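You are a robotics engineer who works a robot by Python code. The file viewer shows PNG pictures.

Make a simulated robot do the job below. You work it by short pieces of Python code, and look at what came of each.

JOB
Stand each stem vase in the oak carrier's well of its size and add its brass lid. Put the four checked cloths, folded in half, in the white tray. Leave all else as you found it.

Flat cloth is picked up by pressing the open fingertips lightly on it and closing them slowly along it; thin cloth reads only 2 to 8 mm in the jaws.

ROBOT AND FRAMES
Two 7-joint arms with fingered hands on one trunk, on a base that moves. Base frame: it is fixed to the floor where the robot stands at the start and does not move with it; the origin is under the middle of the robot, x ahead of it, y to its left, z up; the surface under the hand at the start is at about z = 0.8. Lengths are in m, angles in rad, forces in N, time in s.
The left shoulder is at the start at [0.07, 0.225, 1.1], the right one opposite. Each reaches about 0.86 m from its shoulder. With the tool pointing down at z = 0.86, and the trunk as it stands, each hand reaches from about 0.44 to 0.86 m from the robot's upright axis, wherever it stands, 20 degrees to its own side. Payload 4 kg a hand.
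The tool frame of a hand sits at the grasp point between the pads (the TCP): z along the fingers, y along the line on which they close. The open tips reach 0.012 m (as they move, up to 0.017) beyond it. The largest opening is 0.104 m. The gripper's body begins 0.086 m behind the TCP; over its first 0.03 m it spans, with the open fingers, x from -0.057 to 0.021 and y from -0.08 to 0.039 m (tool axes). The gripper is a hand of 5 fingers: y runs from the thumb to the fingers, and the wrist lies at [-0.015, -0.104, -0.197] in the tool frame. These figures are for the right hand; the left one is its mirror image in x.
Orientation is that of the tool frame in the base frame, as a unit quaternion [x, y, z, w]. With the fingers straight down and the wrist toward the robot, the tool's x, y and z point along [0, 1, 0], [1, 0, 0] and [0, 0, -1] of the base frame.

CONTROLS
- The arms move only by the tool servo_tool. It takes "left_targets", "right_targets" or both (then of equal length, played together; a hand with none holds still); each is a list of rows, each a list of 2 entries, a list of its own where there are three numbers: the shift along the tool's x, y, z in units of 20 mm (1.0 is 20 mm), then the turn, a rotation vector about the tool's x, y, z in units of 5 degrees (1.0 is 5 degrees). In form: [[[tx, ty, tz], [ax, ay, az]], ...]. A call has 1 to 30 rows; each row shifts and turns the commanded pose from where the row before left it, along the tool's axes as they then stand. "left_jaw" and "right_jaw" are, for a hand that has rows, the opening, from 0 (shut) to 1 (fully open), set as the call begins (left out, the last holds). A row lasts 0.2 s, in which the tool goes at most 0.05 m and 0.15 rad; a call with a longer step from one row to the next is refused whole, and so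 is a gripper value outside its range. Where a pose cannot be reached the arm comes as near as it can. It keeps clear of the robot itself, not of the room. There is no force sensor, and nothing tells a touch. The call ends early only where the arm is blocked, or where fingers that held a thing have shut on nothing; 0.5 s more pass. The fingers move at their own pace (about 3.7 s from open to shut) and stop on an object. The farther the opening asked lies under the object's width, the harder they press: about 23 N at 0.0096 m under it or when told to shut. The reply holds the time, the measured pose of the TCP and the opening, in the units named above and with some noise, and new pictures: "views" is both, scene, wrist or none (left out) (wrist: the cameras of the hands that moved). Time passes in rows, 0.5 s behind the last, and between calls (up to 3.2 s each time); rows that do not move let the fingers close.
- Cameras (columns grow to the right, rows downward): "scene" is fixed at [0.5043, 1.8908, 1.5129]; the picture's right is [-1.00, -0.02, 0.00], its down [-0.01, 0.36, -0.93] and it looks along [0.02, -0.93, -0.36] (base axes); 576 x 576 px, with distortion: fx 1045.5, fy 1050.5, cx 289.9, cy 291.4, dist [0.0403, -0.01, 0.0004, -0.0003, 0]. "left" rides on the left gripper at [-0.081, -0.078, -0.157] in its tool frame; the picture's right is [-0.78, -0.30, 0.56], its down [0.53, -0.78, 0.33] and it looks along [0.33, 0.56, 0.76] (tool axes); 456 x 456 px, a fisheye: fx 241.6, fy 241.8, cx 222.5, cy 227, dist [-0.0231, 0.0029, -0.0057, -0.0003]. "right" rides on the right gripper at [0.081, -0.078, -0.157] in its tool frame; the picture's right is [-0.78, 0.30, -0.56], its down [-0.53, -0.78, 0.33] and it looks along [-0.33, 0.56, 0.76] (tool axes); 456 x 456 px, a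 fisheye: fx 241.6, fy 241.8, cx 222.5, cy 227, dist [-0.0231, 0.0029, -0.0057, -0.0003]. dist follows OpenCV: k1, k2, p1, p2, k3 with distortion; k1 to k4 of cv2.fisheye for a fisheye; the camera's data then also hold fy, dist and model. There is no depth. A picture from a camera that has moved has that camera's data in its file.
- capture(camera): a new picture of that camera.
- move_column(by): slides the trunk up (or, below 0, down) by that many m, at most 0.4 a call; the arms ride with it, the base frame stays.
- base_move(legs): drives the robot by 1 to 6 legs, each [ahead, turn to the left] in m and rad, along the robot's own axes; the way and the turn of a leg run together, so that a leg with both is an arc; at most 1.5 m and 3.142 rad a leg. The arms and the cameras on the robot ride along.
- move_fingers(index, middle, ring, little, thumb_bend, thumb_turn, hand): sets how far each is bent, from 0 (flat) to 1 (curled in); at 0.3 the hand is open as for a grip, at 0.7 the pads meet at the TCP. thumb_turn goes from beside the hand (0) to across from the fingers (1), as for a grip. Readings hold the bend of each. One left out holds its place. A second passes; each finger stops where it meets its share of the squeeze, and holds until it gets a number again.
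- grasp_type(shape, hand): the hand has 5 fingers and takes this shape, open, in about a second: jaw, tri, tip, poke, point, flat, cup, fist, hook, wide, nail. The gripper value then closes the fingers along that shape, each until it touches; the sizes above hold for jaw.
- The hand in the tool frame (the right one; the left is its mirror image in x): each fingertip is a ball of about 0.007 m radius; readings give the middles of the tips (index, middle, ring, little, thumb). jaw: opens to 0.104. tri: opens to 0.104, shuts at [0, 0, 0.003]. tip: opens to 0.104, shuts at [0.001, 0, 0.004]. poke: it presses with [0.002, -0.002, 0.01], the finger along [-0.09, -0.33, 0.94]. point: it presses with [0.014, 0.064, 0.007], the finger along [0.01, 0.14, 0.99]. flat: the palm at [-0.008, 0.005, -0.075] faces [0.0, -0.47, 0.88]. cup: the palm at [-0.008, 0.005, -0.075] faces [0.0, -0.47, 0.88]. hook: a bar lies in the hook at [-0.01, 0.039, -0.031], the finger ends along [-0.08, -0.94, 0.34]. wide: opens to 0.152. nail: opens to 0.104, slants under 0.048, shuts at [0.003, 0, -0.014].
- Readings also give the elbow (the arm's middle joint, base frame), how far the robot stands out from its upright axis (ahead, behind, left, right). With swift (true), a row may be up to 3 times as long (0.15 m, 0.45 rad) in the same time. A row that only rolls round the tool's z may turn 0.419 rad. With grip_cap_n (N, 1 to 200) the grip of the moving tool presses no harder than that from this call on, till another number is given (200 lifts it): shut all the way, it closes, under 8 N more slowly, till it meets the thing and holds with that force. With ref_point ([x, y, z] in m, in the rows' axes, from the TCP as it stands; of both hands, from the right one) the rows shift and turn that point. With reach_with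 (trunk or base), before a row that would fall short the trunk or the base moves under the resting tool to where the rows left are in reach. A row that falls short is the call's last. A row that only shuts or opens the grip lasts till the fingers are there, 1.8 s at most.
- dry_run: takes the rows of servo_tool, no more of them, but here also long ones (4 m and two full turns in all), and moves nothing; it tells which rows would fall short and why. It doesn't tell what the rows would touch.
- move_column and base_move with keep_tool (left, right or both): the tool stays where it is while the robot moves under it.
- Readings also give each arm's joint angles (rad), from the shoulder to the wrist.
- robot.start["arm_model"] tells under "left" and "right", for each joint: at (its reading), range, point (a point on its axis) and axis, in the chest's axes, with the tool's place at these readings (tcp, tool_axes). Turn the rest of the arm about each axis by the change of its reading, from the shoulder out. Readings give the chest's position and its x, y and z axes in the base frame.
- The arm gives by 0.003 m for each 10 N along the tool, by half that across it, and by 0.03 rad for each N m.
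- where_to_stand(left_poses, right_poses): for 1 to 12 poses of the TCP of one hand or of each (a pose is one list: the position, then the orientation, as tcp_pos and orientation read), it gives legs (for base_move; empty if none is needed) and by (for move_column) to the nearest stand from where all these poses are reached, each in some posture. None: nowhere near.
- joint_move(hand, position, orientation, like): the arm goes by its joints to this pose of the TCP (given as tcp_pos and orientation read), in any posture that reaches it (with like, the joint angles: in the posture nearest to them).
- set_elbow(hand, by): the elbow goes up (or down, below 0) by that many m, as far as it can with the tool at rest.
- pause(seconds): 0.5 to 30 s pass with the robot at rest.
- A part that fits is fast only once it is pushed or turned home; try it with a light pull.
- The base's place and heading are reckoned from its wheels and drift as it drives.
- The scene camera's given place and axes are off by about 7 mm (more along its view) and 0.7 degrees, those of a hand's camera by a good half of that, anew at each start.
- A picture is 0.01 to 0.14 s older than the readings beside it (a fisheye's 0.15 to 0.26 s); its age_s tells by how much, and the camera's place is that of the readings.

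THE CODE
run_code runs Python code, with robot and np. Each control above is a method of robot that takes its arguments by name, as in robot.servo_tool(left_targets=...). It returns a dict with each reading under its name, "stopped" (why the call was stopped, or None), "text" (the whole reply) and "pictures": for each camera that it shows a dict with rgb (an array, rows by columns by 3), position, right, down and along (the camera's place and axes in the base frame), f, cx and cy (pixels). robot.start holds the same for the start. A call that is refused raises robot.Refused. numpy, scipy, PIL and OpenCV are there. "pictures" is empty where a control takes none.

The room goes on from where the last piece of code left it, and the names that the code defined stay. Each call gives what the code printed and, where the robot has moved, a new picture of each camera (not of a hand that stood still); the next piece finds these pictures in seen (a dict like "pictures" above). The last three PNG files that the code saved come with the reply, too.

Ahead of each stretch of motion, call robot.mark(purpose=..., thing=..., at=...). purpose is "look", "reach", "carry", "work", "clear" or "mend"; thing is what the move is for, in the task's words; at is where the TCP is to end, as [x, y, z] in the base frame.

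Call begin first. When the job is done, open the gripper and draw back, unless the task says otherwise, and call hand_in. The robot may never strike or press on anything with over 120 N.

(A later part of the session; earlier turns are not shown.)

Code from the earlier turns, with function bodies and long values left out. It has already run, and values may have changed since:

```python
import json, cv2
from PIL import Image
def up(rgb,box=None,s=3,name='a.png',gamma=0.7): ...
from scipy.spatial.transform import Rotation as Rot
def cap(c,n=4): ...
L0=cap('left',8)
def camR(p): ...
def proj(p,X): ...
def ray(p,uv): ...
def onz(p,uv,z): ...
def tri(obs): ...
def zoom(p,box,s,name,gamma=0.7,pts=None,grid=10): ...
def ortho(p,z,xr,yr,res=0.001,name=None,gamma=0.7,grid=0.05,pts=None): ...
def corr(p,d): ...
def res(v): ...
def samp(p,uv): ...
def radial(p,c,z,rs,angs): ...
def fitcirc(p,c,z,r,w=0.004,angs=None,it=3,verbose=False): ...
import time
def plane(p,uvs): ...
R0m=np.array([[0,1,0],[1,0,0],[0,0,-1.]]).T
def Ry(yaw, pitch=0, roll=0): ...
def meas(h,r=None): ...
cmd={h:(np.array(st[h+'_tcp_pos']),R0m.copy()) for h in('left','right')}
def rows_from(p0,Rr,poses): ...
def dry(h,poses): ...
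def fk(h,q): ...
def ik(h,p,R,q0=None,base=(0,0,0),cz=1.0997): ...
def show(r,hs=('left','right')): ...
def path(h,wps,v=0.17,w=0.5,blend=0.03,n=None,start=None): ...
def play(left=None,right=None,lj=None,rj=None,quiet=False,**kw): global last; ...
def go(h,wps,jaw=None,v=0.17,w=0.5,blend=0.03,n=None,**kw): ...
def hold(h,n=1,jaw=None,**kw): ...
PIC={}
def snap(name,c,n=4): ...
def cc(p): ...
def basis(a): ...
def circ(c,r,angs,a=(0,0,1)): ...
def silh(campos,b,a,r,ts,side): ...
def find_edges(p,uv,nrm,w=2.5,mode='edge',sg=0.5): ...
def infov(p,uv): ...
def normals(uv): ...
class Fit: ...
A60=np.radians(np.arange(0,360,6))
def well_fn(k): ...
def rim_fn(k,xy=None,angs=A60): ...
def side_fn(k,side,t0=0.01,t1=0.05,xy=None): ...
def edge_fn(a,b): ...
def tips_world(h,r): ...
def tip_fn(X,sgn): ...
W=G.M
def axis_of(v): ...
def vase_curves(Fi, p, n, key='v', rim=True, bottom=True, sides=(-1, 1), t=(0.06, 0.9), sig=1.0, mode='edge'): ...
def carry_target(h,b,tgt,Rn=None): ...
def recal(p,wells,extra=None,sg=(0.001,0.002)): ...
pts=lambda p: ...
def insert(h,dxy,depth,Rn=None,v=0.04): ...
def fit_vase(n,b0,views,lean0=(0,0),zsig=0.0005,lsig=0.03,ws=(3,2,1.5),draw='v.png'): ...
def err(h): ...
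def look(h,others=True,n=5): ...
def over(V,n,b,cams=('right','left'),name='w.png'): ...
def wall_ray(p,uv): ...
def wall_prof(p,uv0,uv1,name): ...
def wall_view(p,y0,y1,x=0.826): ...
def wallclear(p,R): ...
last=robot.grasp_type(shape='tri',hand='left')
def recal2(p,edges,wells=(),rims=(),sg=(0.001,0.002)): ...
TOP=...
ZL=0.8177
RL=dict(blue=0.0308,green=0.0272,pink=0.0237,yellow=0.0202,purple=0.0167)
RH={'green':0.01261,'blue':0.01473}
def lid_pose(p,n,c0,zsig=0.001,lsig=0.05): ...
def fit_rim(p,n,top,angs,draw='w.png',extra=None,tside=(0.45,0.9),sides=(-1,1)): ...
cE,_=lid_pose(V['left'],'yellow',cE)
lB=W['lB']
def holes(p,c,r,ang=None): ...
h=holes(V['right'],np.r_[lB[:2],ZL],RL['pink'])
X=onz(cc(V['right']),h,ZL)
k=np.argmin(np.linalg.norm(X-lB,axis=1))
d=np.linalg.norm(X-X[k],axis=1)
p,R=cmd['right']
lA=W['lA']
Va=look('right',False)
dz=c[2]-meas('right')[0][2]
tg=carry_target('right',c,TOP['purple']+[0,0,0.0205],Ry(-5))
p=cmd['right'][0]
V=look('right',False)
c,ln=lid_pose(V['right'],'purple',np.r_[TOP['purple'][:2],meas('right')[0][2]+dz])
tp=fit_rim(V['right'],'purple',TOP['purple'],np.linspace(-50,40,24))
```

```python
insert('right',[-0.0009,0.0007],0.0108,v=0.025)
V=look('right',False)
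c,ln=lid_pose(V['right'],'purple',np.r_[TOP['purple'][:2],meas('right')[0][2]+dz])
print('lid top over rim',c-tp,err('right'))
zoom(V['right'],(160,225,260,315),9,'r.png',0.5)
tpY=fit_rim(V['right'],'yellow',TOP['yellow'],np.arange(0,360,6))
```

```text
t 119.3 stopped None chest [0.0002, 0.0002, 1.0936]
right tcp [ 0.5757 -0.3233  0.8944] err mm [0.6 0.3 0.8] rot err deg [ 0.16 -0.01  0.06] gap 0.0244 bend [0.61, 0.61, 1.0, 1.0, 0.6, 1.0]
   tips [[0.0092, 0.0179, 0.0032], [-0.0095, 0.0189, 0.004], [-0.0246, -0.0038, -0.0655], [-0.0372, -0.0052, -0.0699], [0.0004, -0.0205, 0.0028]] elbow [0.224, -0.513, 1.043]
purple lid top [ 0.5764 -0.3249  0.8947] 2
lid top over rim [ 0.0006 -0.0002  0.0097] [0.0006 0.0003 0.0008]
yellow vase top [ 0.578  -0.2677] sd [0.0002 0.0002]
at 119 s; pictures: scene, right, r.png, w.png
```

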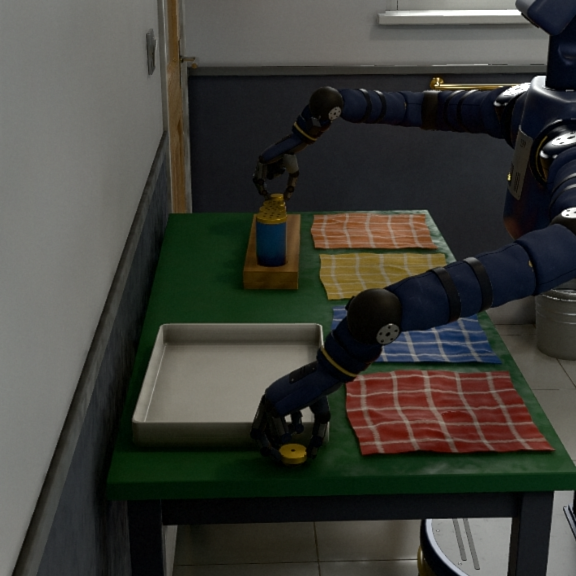

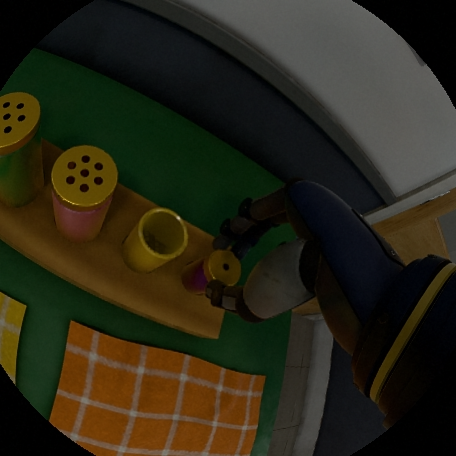

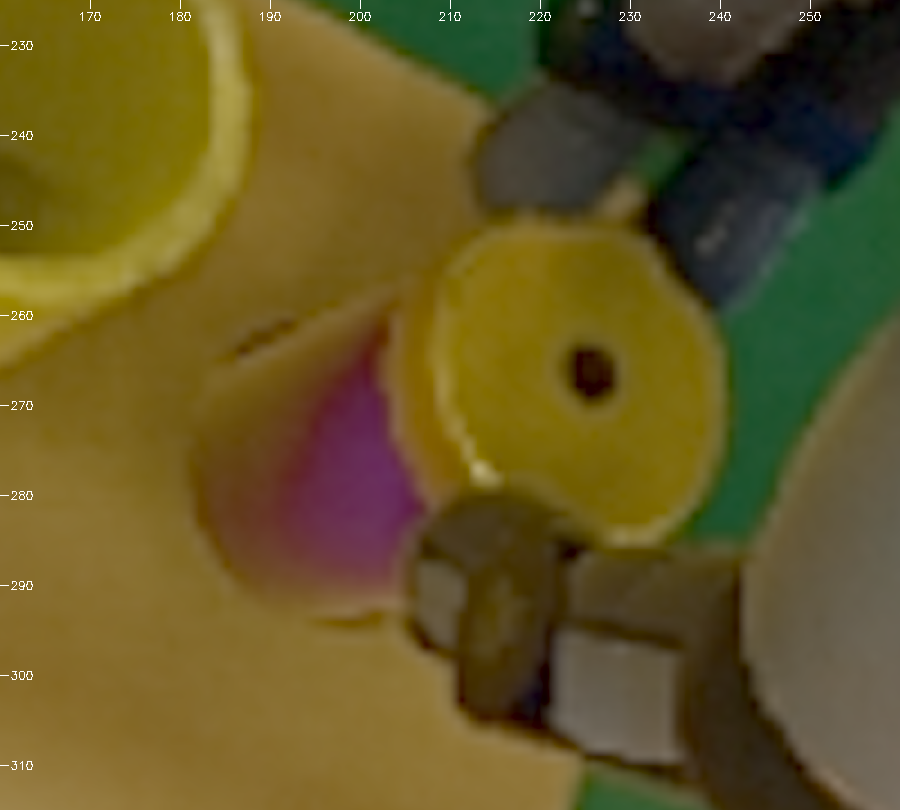

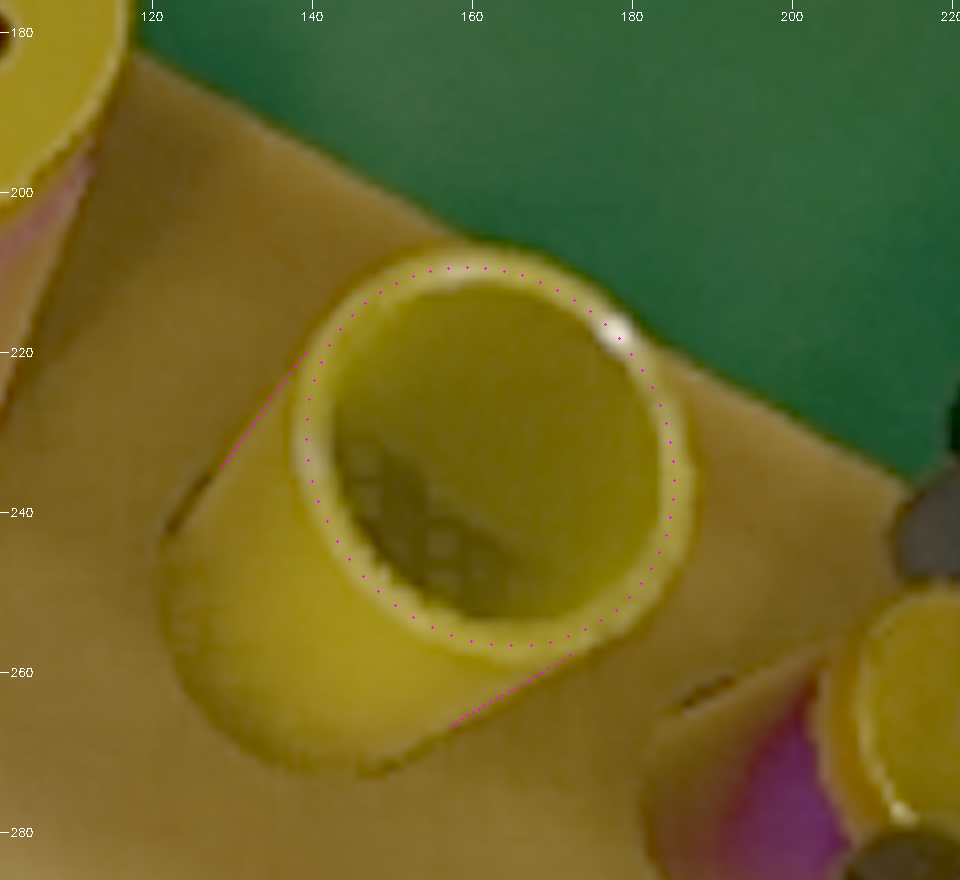

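```python
TOP['yellow']=np.array([0.578,-0.2672,0.8948])
robot.mark(purpose='clear',thing='brass lid of the purple vase',at=[0.45,-0.5,1.0])
p,R=cmd['right']
pr=path('right',[(p+[0,0,0.055],None),((0.46,-0.50,0.99),Ry(15))],blend=0.03)
t=dry('right',pr);print(t[:100]);assert t.startswith('every')
play(right=[(p,R)],rj=0.42)
dzE=cE[2]+0.0002-meas('left')[0][2]
RE=Ry(-45)
tg=carry_target('left',cE,TOP['yellow']+[0,0,0.0205],RE)
robot.mark(purpose='carry',thing='brass lid of the yellow vase',at=[tg[0],tg[1],tg[2]-0.011])
p=cmd['left'][0]
pl=path('left',[(p+[0,0,0.075],None),((0.53,0.2,0.975),Ry(-15))],v=0.21,blend=0.04)
pl2=path('left',[(p+[0,0,0.075],None),((0.53,0.2,0.975),Ry(-15)),((0.535,-0.12,0.972),Ry(-38)),((tg[0],tg[1],0.948),RE),(tg,None)],v=0.225,blend=0.04)
print(len(pr),len(pl2))
pr2=pr+[pr[-1]]*(len(pl2)-len(pr))
r=robot.dry_run(left_targets=rows_from(*cmd['left'],pl2),right_targets=rows_from(*cmd['right'],pr2));print(r['text'])
```

```text
every row is in reach
right fingertips at the last pose, as now bent (base frame): [[0.475, -0.486, 
t 120.8 stopped None chest [0.0002, 0.0002, 1.0936]
right tcp [ 0.5756 -0.3235  0.8944] err mm [0.5 0.1 0.8] rot err deg [0.08 0.08 0.06] gap 0.0426 bend [0.53, 0.54, 0.95, 0.97, 0.54, 1.0]
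   tips [[0.0079, 0.0291, 0.0041], [-0.0096, 0.0279, 0.0044], [-0.0243, -0.0068, -0.0556], [-0.0353, -0.007, -0.0637], [-0.0002, -0.029, 0.0033]] elbow [0.224, -0.513, 1.043]
10 26
every row is in reach
left fingertips at the last pose, as now bent (base frame): [[0.586, -0.288, 0.911], [0.598, -0.276, 0.911], [0.592, -0.247, 0.981], [0.599, -0.237, 0.986], [0.56, -0.251, 0.912]]
right fingertips at the last pose, as now bent (base frame): [[0.486, -0.485, 0.986], [0.489, -0.501, 0.986], [0.459, -0.526, 1.046], [0.461, -0.537, 1.053], [0.432, -0.507, 0.987]]
at 121 s; pictures: scene, right
```

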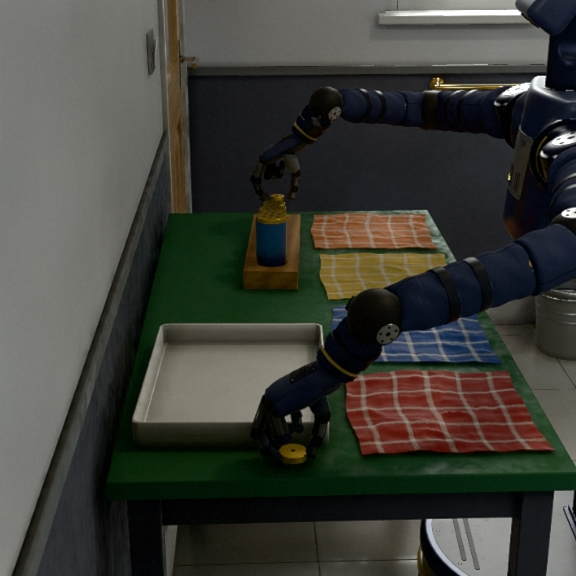

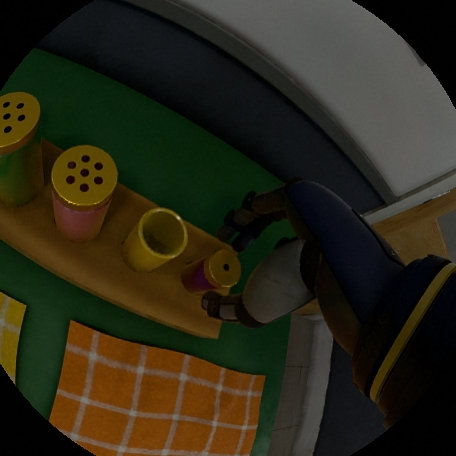

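```python
play(left=pl2,right=pr)
V=look('left')
c,ln=lid_pose(V['left'],'yellow',np.r_[TOP['yellow'][:2],meas('left')[0][2]+dzE])
tp=fit_rim(V['left'],'yellow',TOP['yellow'],np.linspace(-45,45,24))
print('off',tp-c)
zoom(V['right'],(40,80,280,300),5,'r.png',0.5)
```

```text
t 126.7 stopped None chest [0.0002, -0.0004, 1.0991]
left tcp [ 0.5769 -0.2678  0.9147] err mm [-1.2  0.2 -0. ] rot err deg [ 0.04 -0.11 -0.08] gap 0.0301 bend [0.59, 0.59, 1.0, 1.0, 0.57, 1.0]
   tips [[-0.0089, 0.021, 0.0034], [0.0083, 0.0206, 0.0045], [0.0245, -0.0039, -0.0665], [0.0367, -0.0049, -0.0711], [-0.0002, -0.0243, 0.0028]] elbow [0.373, 0.094, 1.097]
right tcp [ 0.4597 -0.4997  0.9899] err mm [-0.3  0.3 -0.1] rot err deg [ 0.25 -0.05 -0.3 ] gap 0.0427 bend [0.53, 0.54, 0.95, 0.96, 0.54, 1.0]
   tips [[0.0079, 0.0291, 0.0041], [-0.0086, 0.0295, 0.0041], [-0.0253, -0.0068, -0.0545], [-0.0373, -0.0084, -0.0617], [-0.0002, -0.029, 0.0033]] elbow [0.061, -0.555, 1.114]
yellow lid top [ 0.5766 -0.267   0.9154] 1
yellow vase top [ 0.5787 -0.2669] sd [0.0003 0.0003]
off [ 0.0021  0.0001 -0.0206]
at 127 s; pictures: scene, right, left, w.png, r.png
```

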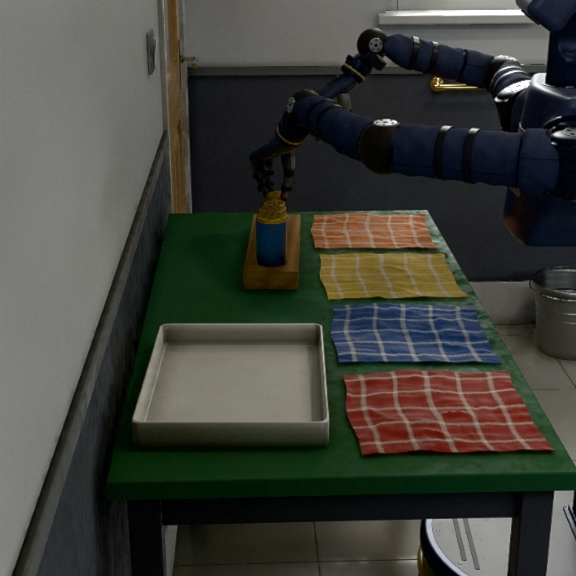

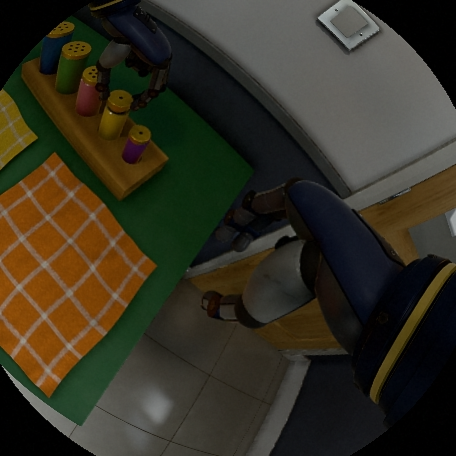

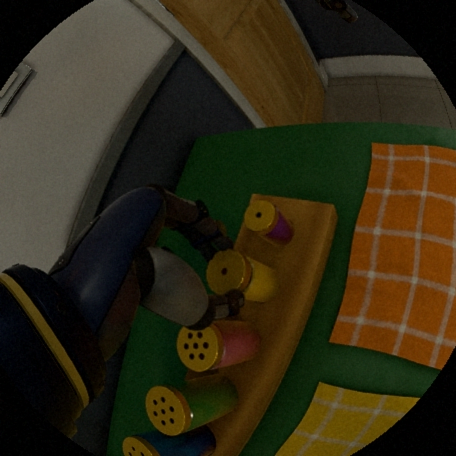

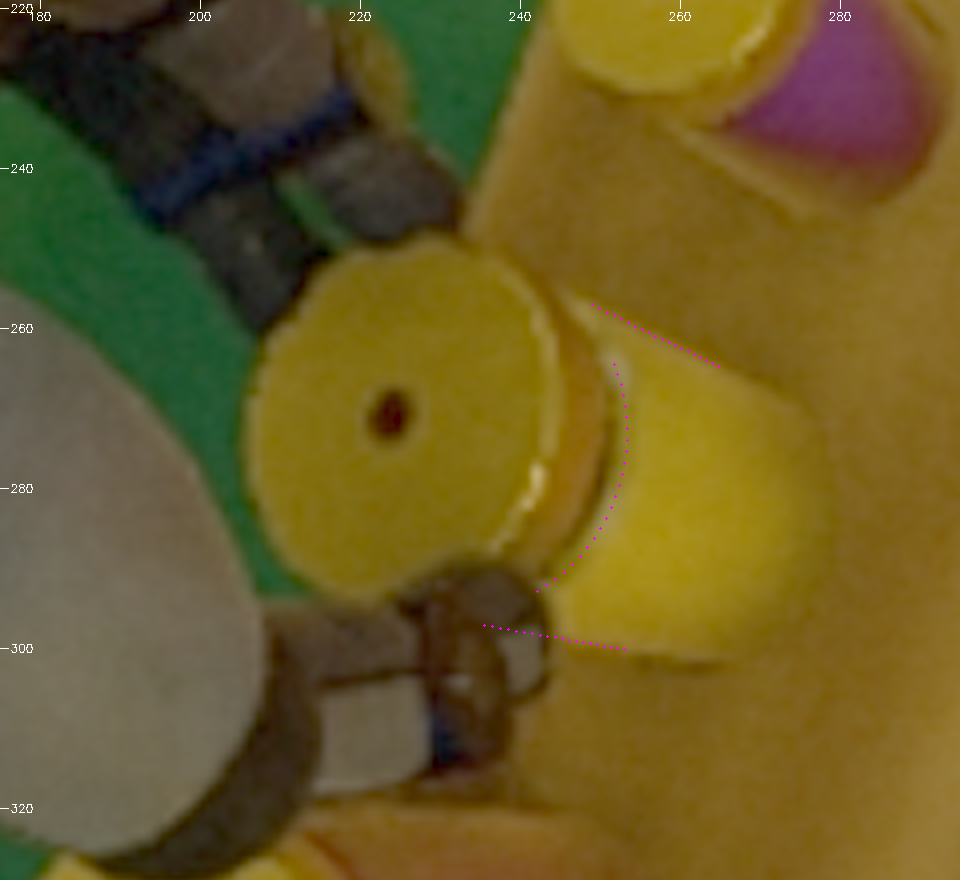

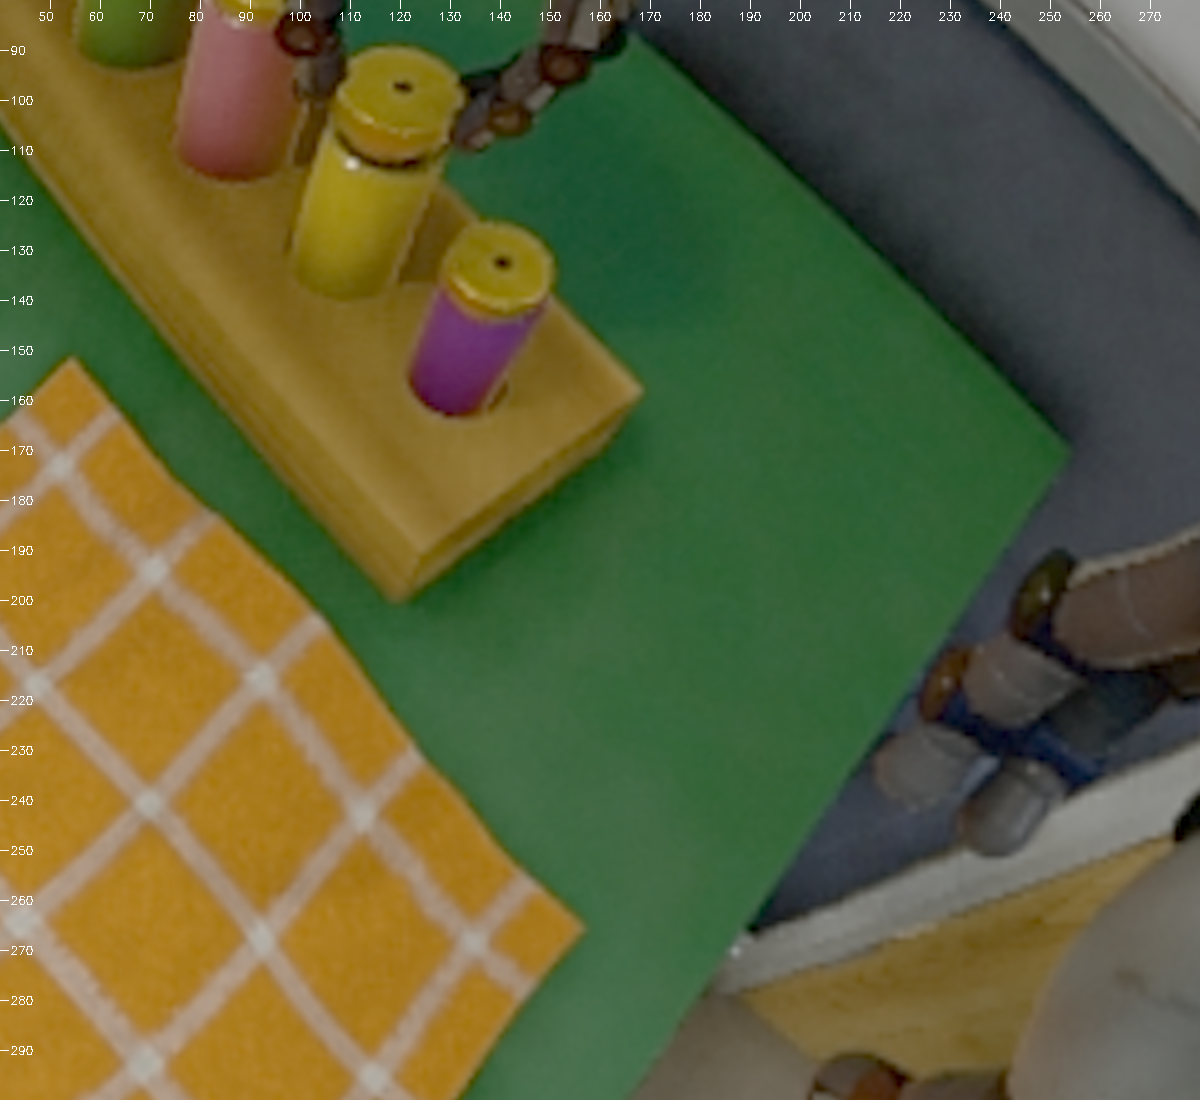

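```python
cR=onz(cc(V['right']),[(120.4,97.4)],c[2])[0]
tR=fit_rim(V['right'],'yellow',TOP['yellow'],np.linspace(-50,50,20),draw=None,tside=(0.35,0.9))
print('right cam off',tR-cR)
d=0.6*(tp-c)[:2]+0.4*(tR-cR)[:2];d=np.clip(d,-0.0022,0.0022);print(d)
insert('left',d,0.0114,v=0.025)
V=look('left')
c,ln=lid_pose(V['left'],'yellow',np.r_[TOP['yellow'][:2],meas('left')[0][2]+dzE])
print('lid top over rim',c-tp,err('left'))
Image.fromarray(np.hstack([zoom(V['left'],(195,230,285,320),8,None,0.5),zoom(V['right'],(85,80,157,152),10,None,0.5)])).save('a.png')
```

```text
yellow vase top [ 0.5774 -0.2685] sd [0.0006 0.0006]
right cam off [ 0.0022  0.0004 -0.0206]
[0.0021 0.0002]
t 127.9 stopped None chest [0.0003, -0.0003, 1.0991]
left tcp [ 0.58   -0.2677  0.9035] err mm [-0.2  0.1  0.2] rot err deg [ 0.04 -0.11 -0.08] gap 0.0301 bend [0.59, 0.59, 1.0, 1.0, 0.57, 1.0]
   tips [[-0.0089, 0.021, 0.0034], [0.0083, 0.0206, 0.0045], [0.0245, -0.0039, -0.0665], [0.0367, -0.0049, -0.0711], [-0.0002, -0.0243, 0.0028]] elbow [0.373, 0.092, 1.091]
yellow lid top [ 0.5795 -0.2669  0.9042] 1
lid top over rim [0.0008 0.0001 0.0094] [-0.0002  0.0001  0.0002]
at 128 s; pictures: scene, left, a.png
```

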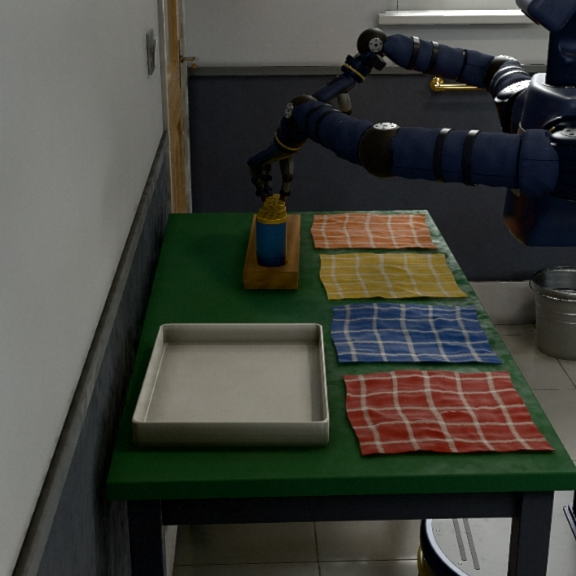

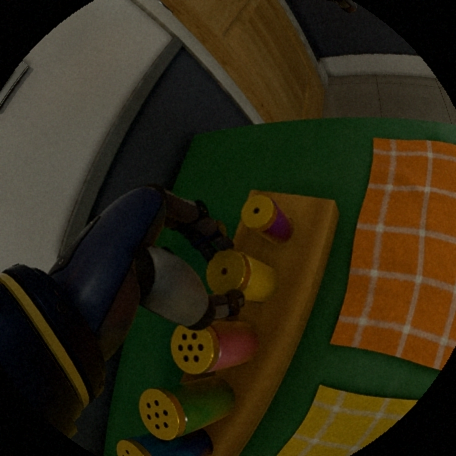

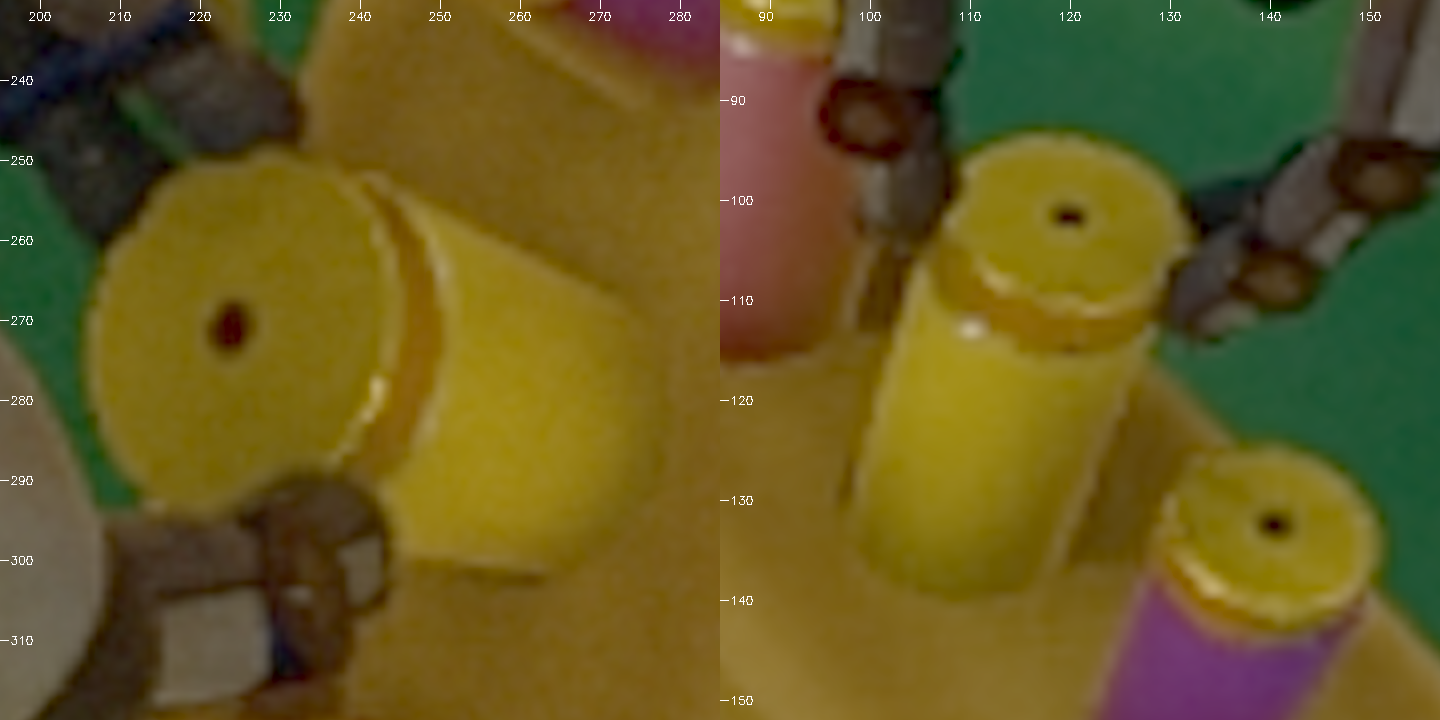

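```python
ortho(cc(V['right']),0.804,(0.2,0.54),(-0.53,-0.19),0.0004,'a.png',0.6,grid=0.02)
ortho(cc(Va['left']) if 'left' in Va else cc([p for k,p in PIC.items() if p['cam']=='left' and abs(p['read']['left_tcp_pos'][1]-0.6577)<0.002][0]),0.84,(0.45,0.79),(0.24,0.66),0.0004,'b.png',0.8,grid=0.02)
ortho(cc(L0),0.804,(0.15,0.5),(0.05,0.7),0.0005,'c.png',0.6,grid=0.02)
def pose7(p,R): return [float(x) for x in np.r_[p,Rot.from_matrix(R).as_quat()]]
CL=dict(orange=(0.366,-0.358,3),yellow=(0.348,-0.068,3.4),blue=(0.331,0.223,1),red=(0.313,0.513,3.4),tray=(0.67,0.448,1))
def ends(c,yaw,z,half=0.105,skew=15,pitch=0):
    u=np.array([-np.sin(np.radians(yaw)),np.cos(np.radians(yaw)),0]);c=np.array([c[0],c[1],z])
    return {'left':(c+half*u,Ry(yaw-skew,pitch)),'right':(c-half*u,Ry(yaw+skew,pitch))}
for n,(x,y,a) in CL.items():
    for da in((0,-90) if n in('orange','yellow') else (0,)):
        P=[ends((x,y),a+da,z) for z in(0.813,0.97)]
        r=robot.where_to_stand(left_poses=[pose7(*e['left']) for e in P],right_poses=[pose7(*e['right']) for e in P])
        print(n,da,r['text'])
```

```text
orange 0 legs: [[0.0, -1.571], [0.075, 0.0], [0.0, 1.571]]
by: 0.0
orange -90 legs: [[0.0, -1.571], [0.075, 0.0], [0.0, 1.047]]
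by: 0.0
yellow 0 legs: [[-0.075, 0.0]]
by: 0.0
yellow -90 legs: []
by: 0.0
blue 0 legs: []
by: 0.2
red 0 legs: [[0.0, -1.571], [-0.225, 0.0], [0.0, 1.571]]
by: 0.2
tray 0 legs: [[0.0, 1.107], [0.3354, 0.0], [0.0, -1.107]]
by: 0.2
at 128 s; pictures: scene, a.png, b.png, c.png
```

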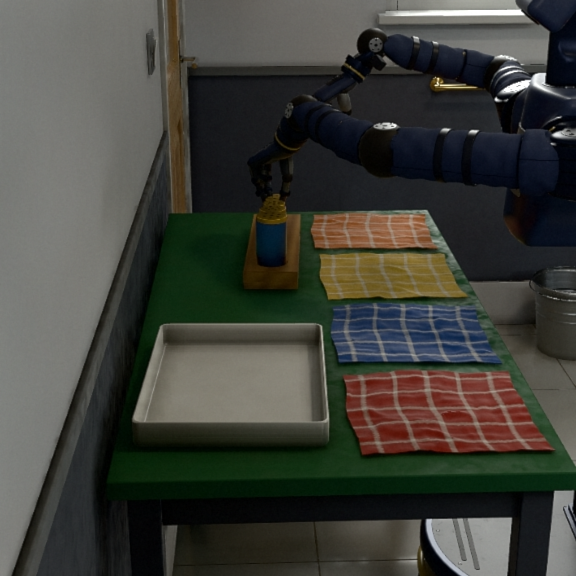

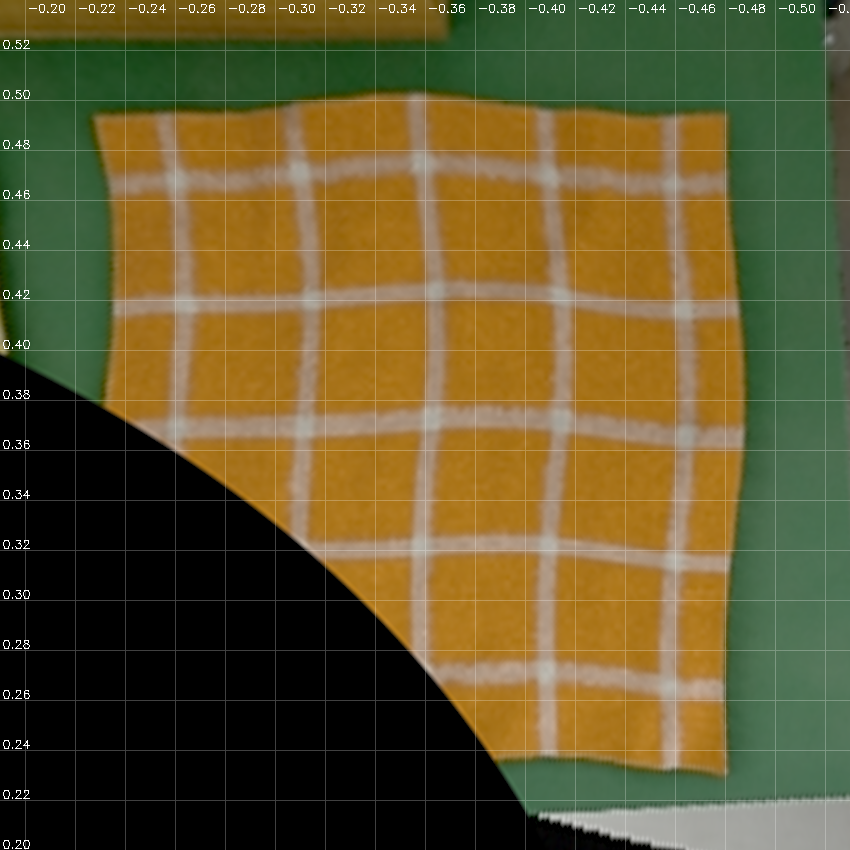

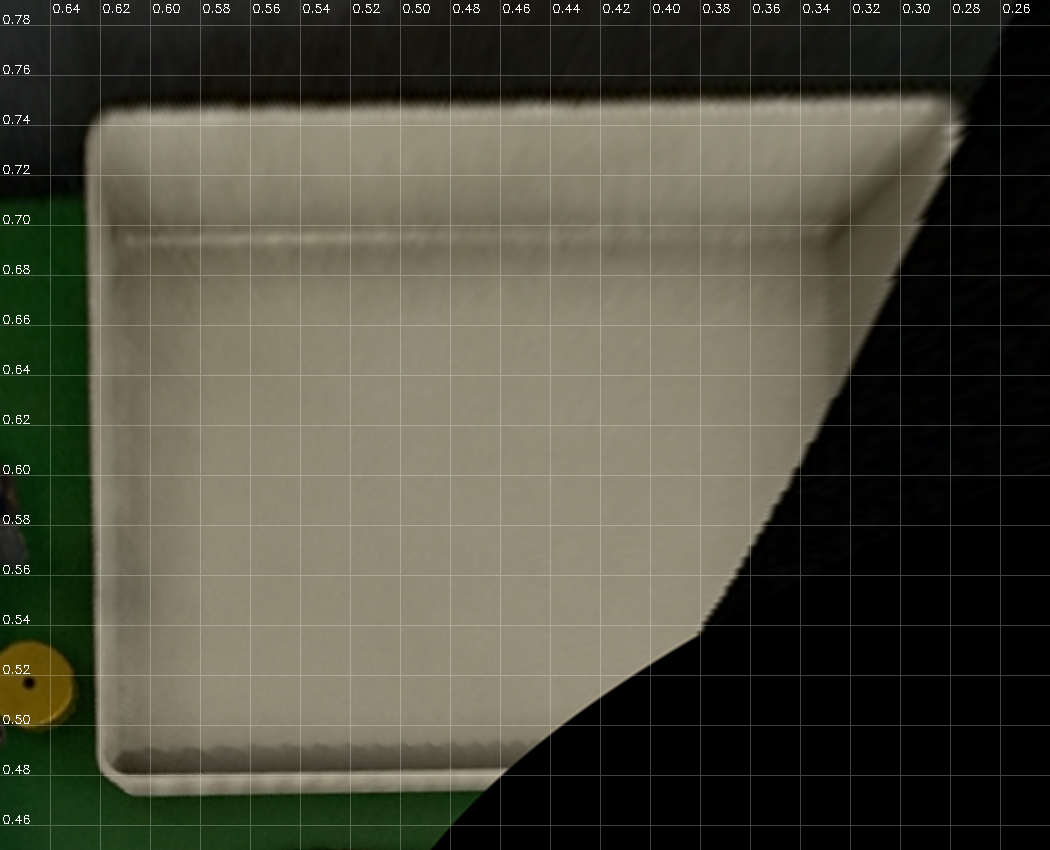

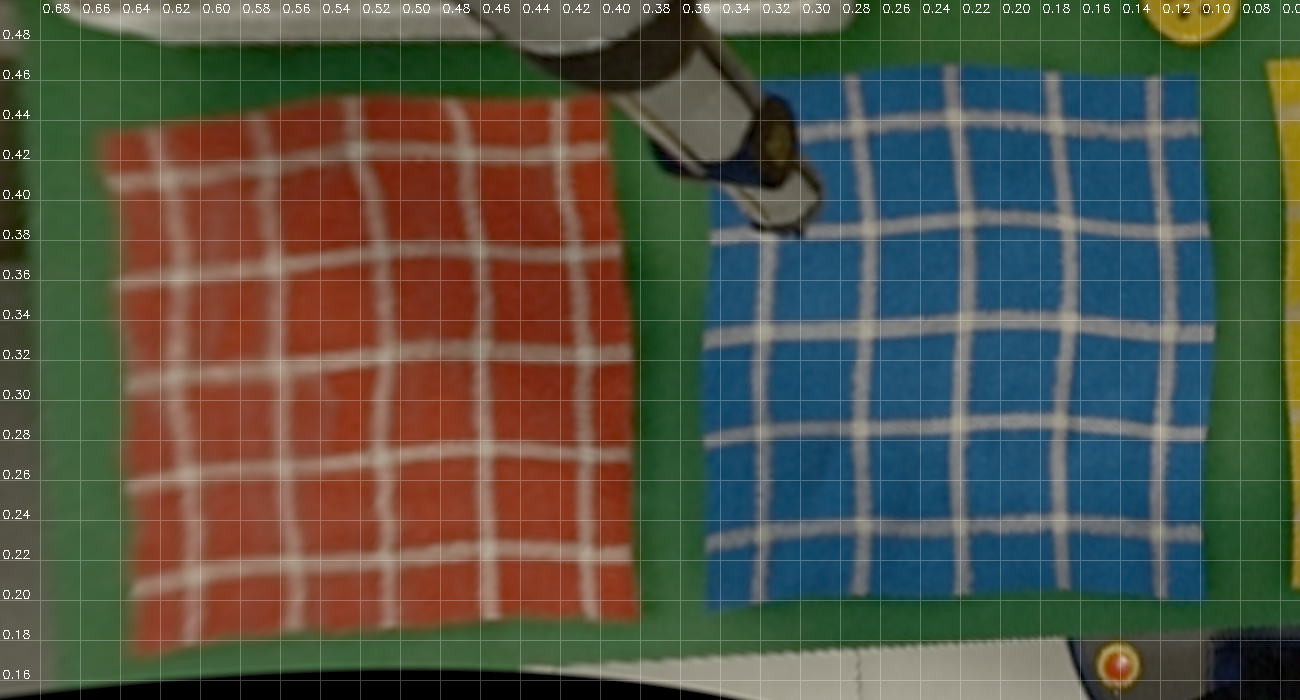

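```python
def cur_stand():
    x,y,_=last['chest position'];a=np.array(last['chest axes'][0]);return np.array([x,y,np.degrees(np.arctan2(a[1],a[0])),last['chest position'][2]])
def emul(seq,stand,pre=()):
    """dry run of a two-hand pose sequence as if the robot stood at stand=(x,y,heading deg,chest z)"""
    c=cur_stand();Rz=Rot.from_euler('z',c[2]-stand[2],degrees=True).as_matrix();a={}
    for h in('left','right'):
        ps=[e[h] for e in pre]+[(Rz@(e[h][0]-[stand[0],stand[1],stand[3]])+[c[0],c[1],c[3]],Rz@e[h][1]) for e in seq]
        a[h+'_targets']=rows_from(*cmd[h],ps)
    t=robot.dry_run(**a)['text']
    return 'OK' if t.startswith('every') else ' | '.join(l[:170] for l in t.split('\n') if 'fingertips' not in l)
PRE=[{'left':(np.array([0.5,0.15,1.0]),Ry(-15)),'right':(np.array([0.5,-0.15,1.0]),Ry(15))}]
def pickseq(n,da=0,skew=15): x,y,a=CL[n];return [ends((x,y),a+da,z,skew=skew) for z in(0.87,0.812,0.96)]
def placeseq(xe=0.68,skew=15): return [ends((0.45,0.448),1,0.94,skew=skew),ends((0.56,0.448),1,0.91,skew=skew),ends((xe,0.448),1,0.82,skew=skew),ends((xe+0.01,0.448),1,0.90,skew=skew)]
t=time.time()
for st_ in[(0,0,-20,1.1),(0,0,-30,1.1),(0,0,-40,1.1),(0,0,-25,1.2),(0,0,-35,1.2),(0.03,0.15,-45,1.15),(0.03,0.15,-55,1.15)]:
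    print('orange',st_,emul(pickseq('orange'),st_,PRE));print('  orange-90',emul(pickseq('orange',-90),st_,PRE))
print(time.time()-t)
for st_ in[(0,0,30,1.1),(0.03,0.15,15,1.15),(0.03,0.15,25,1.15),(0.03,0.15,25,1.2),(0.0,0.25,15,1.2),(0.0,0.35,0,1.2),(-0.05,0.37,0,1.15),(0,0.37,0,1.25)]:
    print('tray',st_,emul(placeseq(),st_,PRE))
```

```text
orange (0, 0, -20, 1.1) OK
  orange-90 right hand would fall short: row 2, 4 (row 2: joint 4 at its end (1 is at the shoulder); short by 0.026 m and 0.14 rad; another posture of the arm reaches the last pose; 
orange (0, 0, -30, 1.1) OK
  orange-90 OK
orange (0, 0, -40, 1.1) OK
  orange-90 OK
orange (0, 0, -25, 1.2) OK
  orange-90 OK
orange (0, 0, -35, 1.2) OK
  orange-90 OK
orange (0.03, 0.15, -45, 1.15) OK
  orange-90 OK
orange (0.03, 0.15, -55, 1.15) OK
  orange-90 OK
1.9032227993011475
tray (0, 0, 30, 1.1) left hand would fall short: row 4, 5 (row 4: the arm is stretched; short by 0.13 m and 0.0 rad; no clear posture reaches the last pose from here; it does with the base 0.
tray (0.03, 0.15, 15, 1.15) OK
tray (0.03, 0.15, 25, 1.15) OK
tray (0.03, 0.15, 25, 1.2) left hand would fall short: row 4 (row 4: the arm is stretched; short by 0.004 m and 0.0 rad; another posture of the arm reaches the last pose; with reach_with the robot 
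tray (0.0, 0.25, 15, 1.2) OK
tray (0.0, 0.35, 0, 1.2) OK
tray (-0.05, 0.37, 0, 1.15) OK
tray (0, 0.37, 0, 1.25) OK
at 128 s; pictures: scene
```

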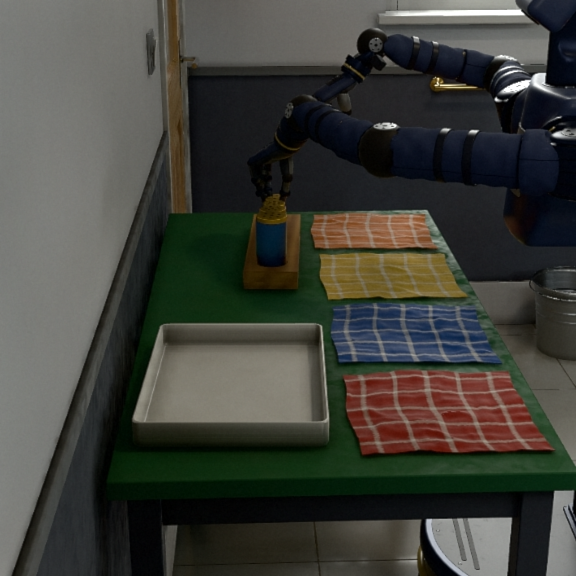

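```python
tasks={'orange':(pickseq('orange'),range(-60,-19,10)),'yellow':(pickseq('yellow'),range(-50,1,10)),'blue':(pickseq('blue'),range(-10,41,10)),'red':(pickseq('red'),range(10,61,10)),'tray':(placeseq(0.69),range(0,41,10))}
t=time.time()
for x,y in[(0.03,0.15),(0.0,0.18),(0.03,0.2),(-0.02,0.22)]:
    for z in(1.1,1.15,1.2):
        print((x,y,z),{n:[h for h in hs if emul(sq,(x,y,h,z),PRE)=='OK'] for n,(sq,hs) in tasks.items()})
print(time.time()-t)
```

```text
(0.03, 0.15, 1.1) {'orange': [-60, -50, -40, -30], 'yellow': [-30, -20, -10], 'blue': [], 'red': [10, 20, 30, 40, 50, 60], 'tray': [10, 20]}
(0.03, 0.15, 1.15) {'orange': [-50, -40, -30], 'yellow': [-30, -20, -10], 'blue': [], 'red': [10, 20, 30, 40, 50, 60], 'tray': [10, 20]}
(0.03, 0.15, 1.2) {'orange': [-50, -40, -30], 'yellow': [-30, -20, -10], 'blue': [], 'red': [10, 20, 30, 40, 50, 60], 'tray': [10, 20]}
(0.0, 0.18, 1.1) {'orange': [-50, -40, -30], 'yellow': [-40, -30, -20, -10, 0], 'blue': [], 'red': [10, 20, 30, 40, 50], 'tray': [10, 20]}
(0.0, 0.18, 1.15) {'orange': [-40], 'yellow': [-40, -30, -20, -10, 0], 'blue': [], 'red': [10, 20, 30, 40, 50], 'tray': [10, 20]}
(0.0, 0.18, 1.2) {'orange': [-40], 'yellow': [-40, -30, -20, -10, 0], 'blue': [], 'red': [10, 20, 30, 40, 50, 60], 'tray': [10]}
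(0.03, 0.2, 1.1) {'orange': [-50, -40], 'yellow': [-40, -30, -20, -10, 0], 'blue': [], 'red': [10, 20, 30, 40, 50], 'tray': [0, 10, 20]}
(0.03, 0.2, 1.15) {'orange': [-40], 'yellow': [-40, -30, -20, -10, 0], 'blue': [], 'red': [10, 20, 30, 40, 50], 'tray': [0, 10, 20]}
(0.03, 0.2, 1.2) {'orange': [-40], 'yellow': [-40, -30, -20, -10, 0], 'blue': [], 'red': [10, 20, 30, 40, 50], 'tray': [0, 10, 20]}
(-0.02, 0.22, 1.1) {'orange': [], 'yellow': [-50, -40, -30, -20, -10, 0], 'blue': [], 'red': [10, 20, 30, 40, 50], 'tray': [0, 10]}
(-0.02, 0.22, 1.15) {'orange': [], 'yellow': [-50, -40, -30, -20, -10, 0], 'blue': [], 'red': [10, 20, 30, 40, 50], 'tray': [0, 10]}
(-0.02, 0.22, 1.2) {'orange': [], 'yellow': [-50, -40, -30, -20, -10, 0], 'blue': [], 'red': [10, 20, 30, 40, 50], 'tray': [10]}
92.01439785957336
at 128 s; pictures: scene
```

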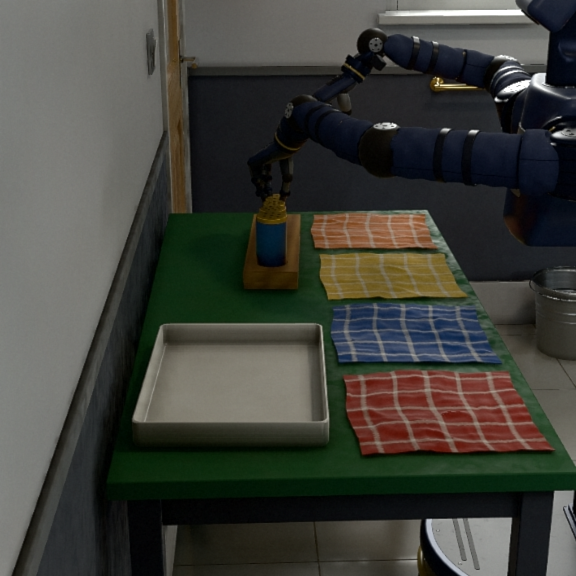

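```python
def ends(c,yaw,z,half=0.107,skew=4,pitch=0,roll=3):
    u=np.array([-np.sin(np.radians(yaw)),np.cos(np.radians(yaw)),0]);c=np.array([c[0],c[1],z])
    return {'left':(c+half*u,Ry(yaw-skew,pitch,-roll)),'right':(c-half*u,Ry(yaw+skew,pitch,roll))}
CL['orange']=(0.3635,-0.359,0)
for sk,ro in((0,0),(4,3),(6,3),(6,5),(8,5),(10,5),(12,0),(15,0)):
    print(sk,ro,[emul([ends((0.3635,-0.359),0,z,skew=sk,roll=ro) for z in(0.87,0.812,0.96)],(0,0,hd,1.1),PRE)[:110] for hd in(-30,-40)])
    print('   tray',emul([ends((x,0.448),1,z,skew=sk,roll=ro) for x,z in((0.45,0.94),(0.56,0.91),(0.69,0.82),(0.7,0.9))],(0.03,0.21,10,1.1),PRE)[:150])
```

```text
0 0 ['OK', 'OK']
   tray OK
4 3 ['OK', 'OK']
   tray OK
6 3 ['OK', 'OK']
   tray OK
6 5 ['OK', 'OK']
   tray OK
8 5 ['OK', 'OK']
   tray OK
10 5 ['OK', 'OK']
   tray OK
12 0 ['OK', 'OK']
   tray OK
15 0 ['OK', 'OK']
   tray OK
at 128 s; pictures: scene
```

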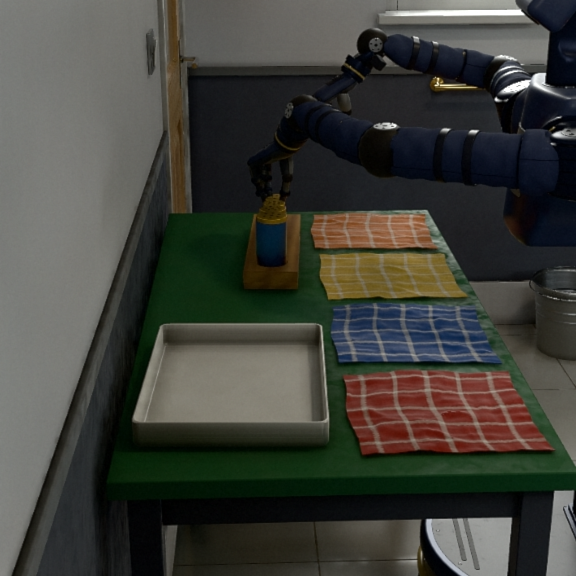

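```python
def resync():
    for h in('left','right'): cmd[h]=meas(h)
def base(legs,**kw):
    global last
    last=robot.base_move(legs=[[float(a),float(np.radians(b))] for a,b in legs],**kw);resync()
    print('stopped',last['stopped'],'t',last['clock'],'odo',last['robot x, y, heading'],'stand',cur_stand(),'out',last['stands out'])
    for h in cmd: print(h,cmd[h][0],'yaw',np.round(np.degrees(Rot.from_matrix(cmd[h][1]@R0m.T).as_rotvec()),1))
    if last['stopped']: print(last['text'])
robot.mark(purpose='clear',thing='brass lid of the yellow vase',at=[0.45,0.02,0.98])
p,R=cmd['left']
play(left=[(p,R)],lj=0.47)
go('left',[(p+[0,0,0.065],None),((0.45,0.02,0.98),Ry(15))],v=0.2,w=0.6,blend=0.035)
Vl=look('left')
robot.mark(purpose='reach',thing='orange checked cloth',at=[0.3635,-0.252,0.813])
base([[0,-38]],keep_tool='right')
V=look('left')
zoom(Vl['right'],(10,10,190,180),6,'a.png',0.55)
```

```text
t 129.4 stopped None chest [0.0002, -0.0003, 1.0991]
left tcp [ 0.5799 -0.2678  0.9037] err mm [-0.3  0.   0.4] rot err deg [ 0.04 -0.11 -0.23] gap 0.0486 bend [0.51, 0.51, 0.96, 0.97, 0.51, 1.0]
   tips [[-0.0095, 0.031, 0.0042], [0.0079, 0.0317, 0.0037], [0.0254, -0.0056, -0.0563], [0.0362, -0.0081, -0.063], [0.0003, -0.0331, 0.0029]] elbow [0.373, 0.092, 1.091]
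t 132.4 stopped None chest [0.0003, -0.0002, 1.0989]
left tcp [0.4498 0.0208 0.9805] err mm [-0.2  0.8  0.5] rot err deg [-0.25  0.05  0.11] gap 0.0489 bend [0.51, 0.51, 0.95, 0.96, 0.51, 1.0]
   tips [[-0.0095, 0.031, 0.0042], [0.0091, 0.0319, 0.0043], [0.0243, -0.0067, -0.056], [0.0373, -0.0079, -0.062], [0.0003, -0.0331, 0.0029]] elbow [0.373, 0.318, 1.193]
stopped None t 138.4 odo [0.0022, -0.0009, -0.66] stand [  0.0001  -0.0003 -37.8061   1.0999] out [0.73, 0.27, 0.37, 0.44]
left [ 0.3683 -0.2598  0.9803] yaw [  0.2   0.2 -22.8]
right [ 0.4618 -0.4986  0.9901] yaw [ 0.1  0.1 15. ]
at 138 s; pictures: scene, left, a.png
```

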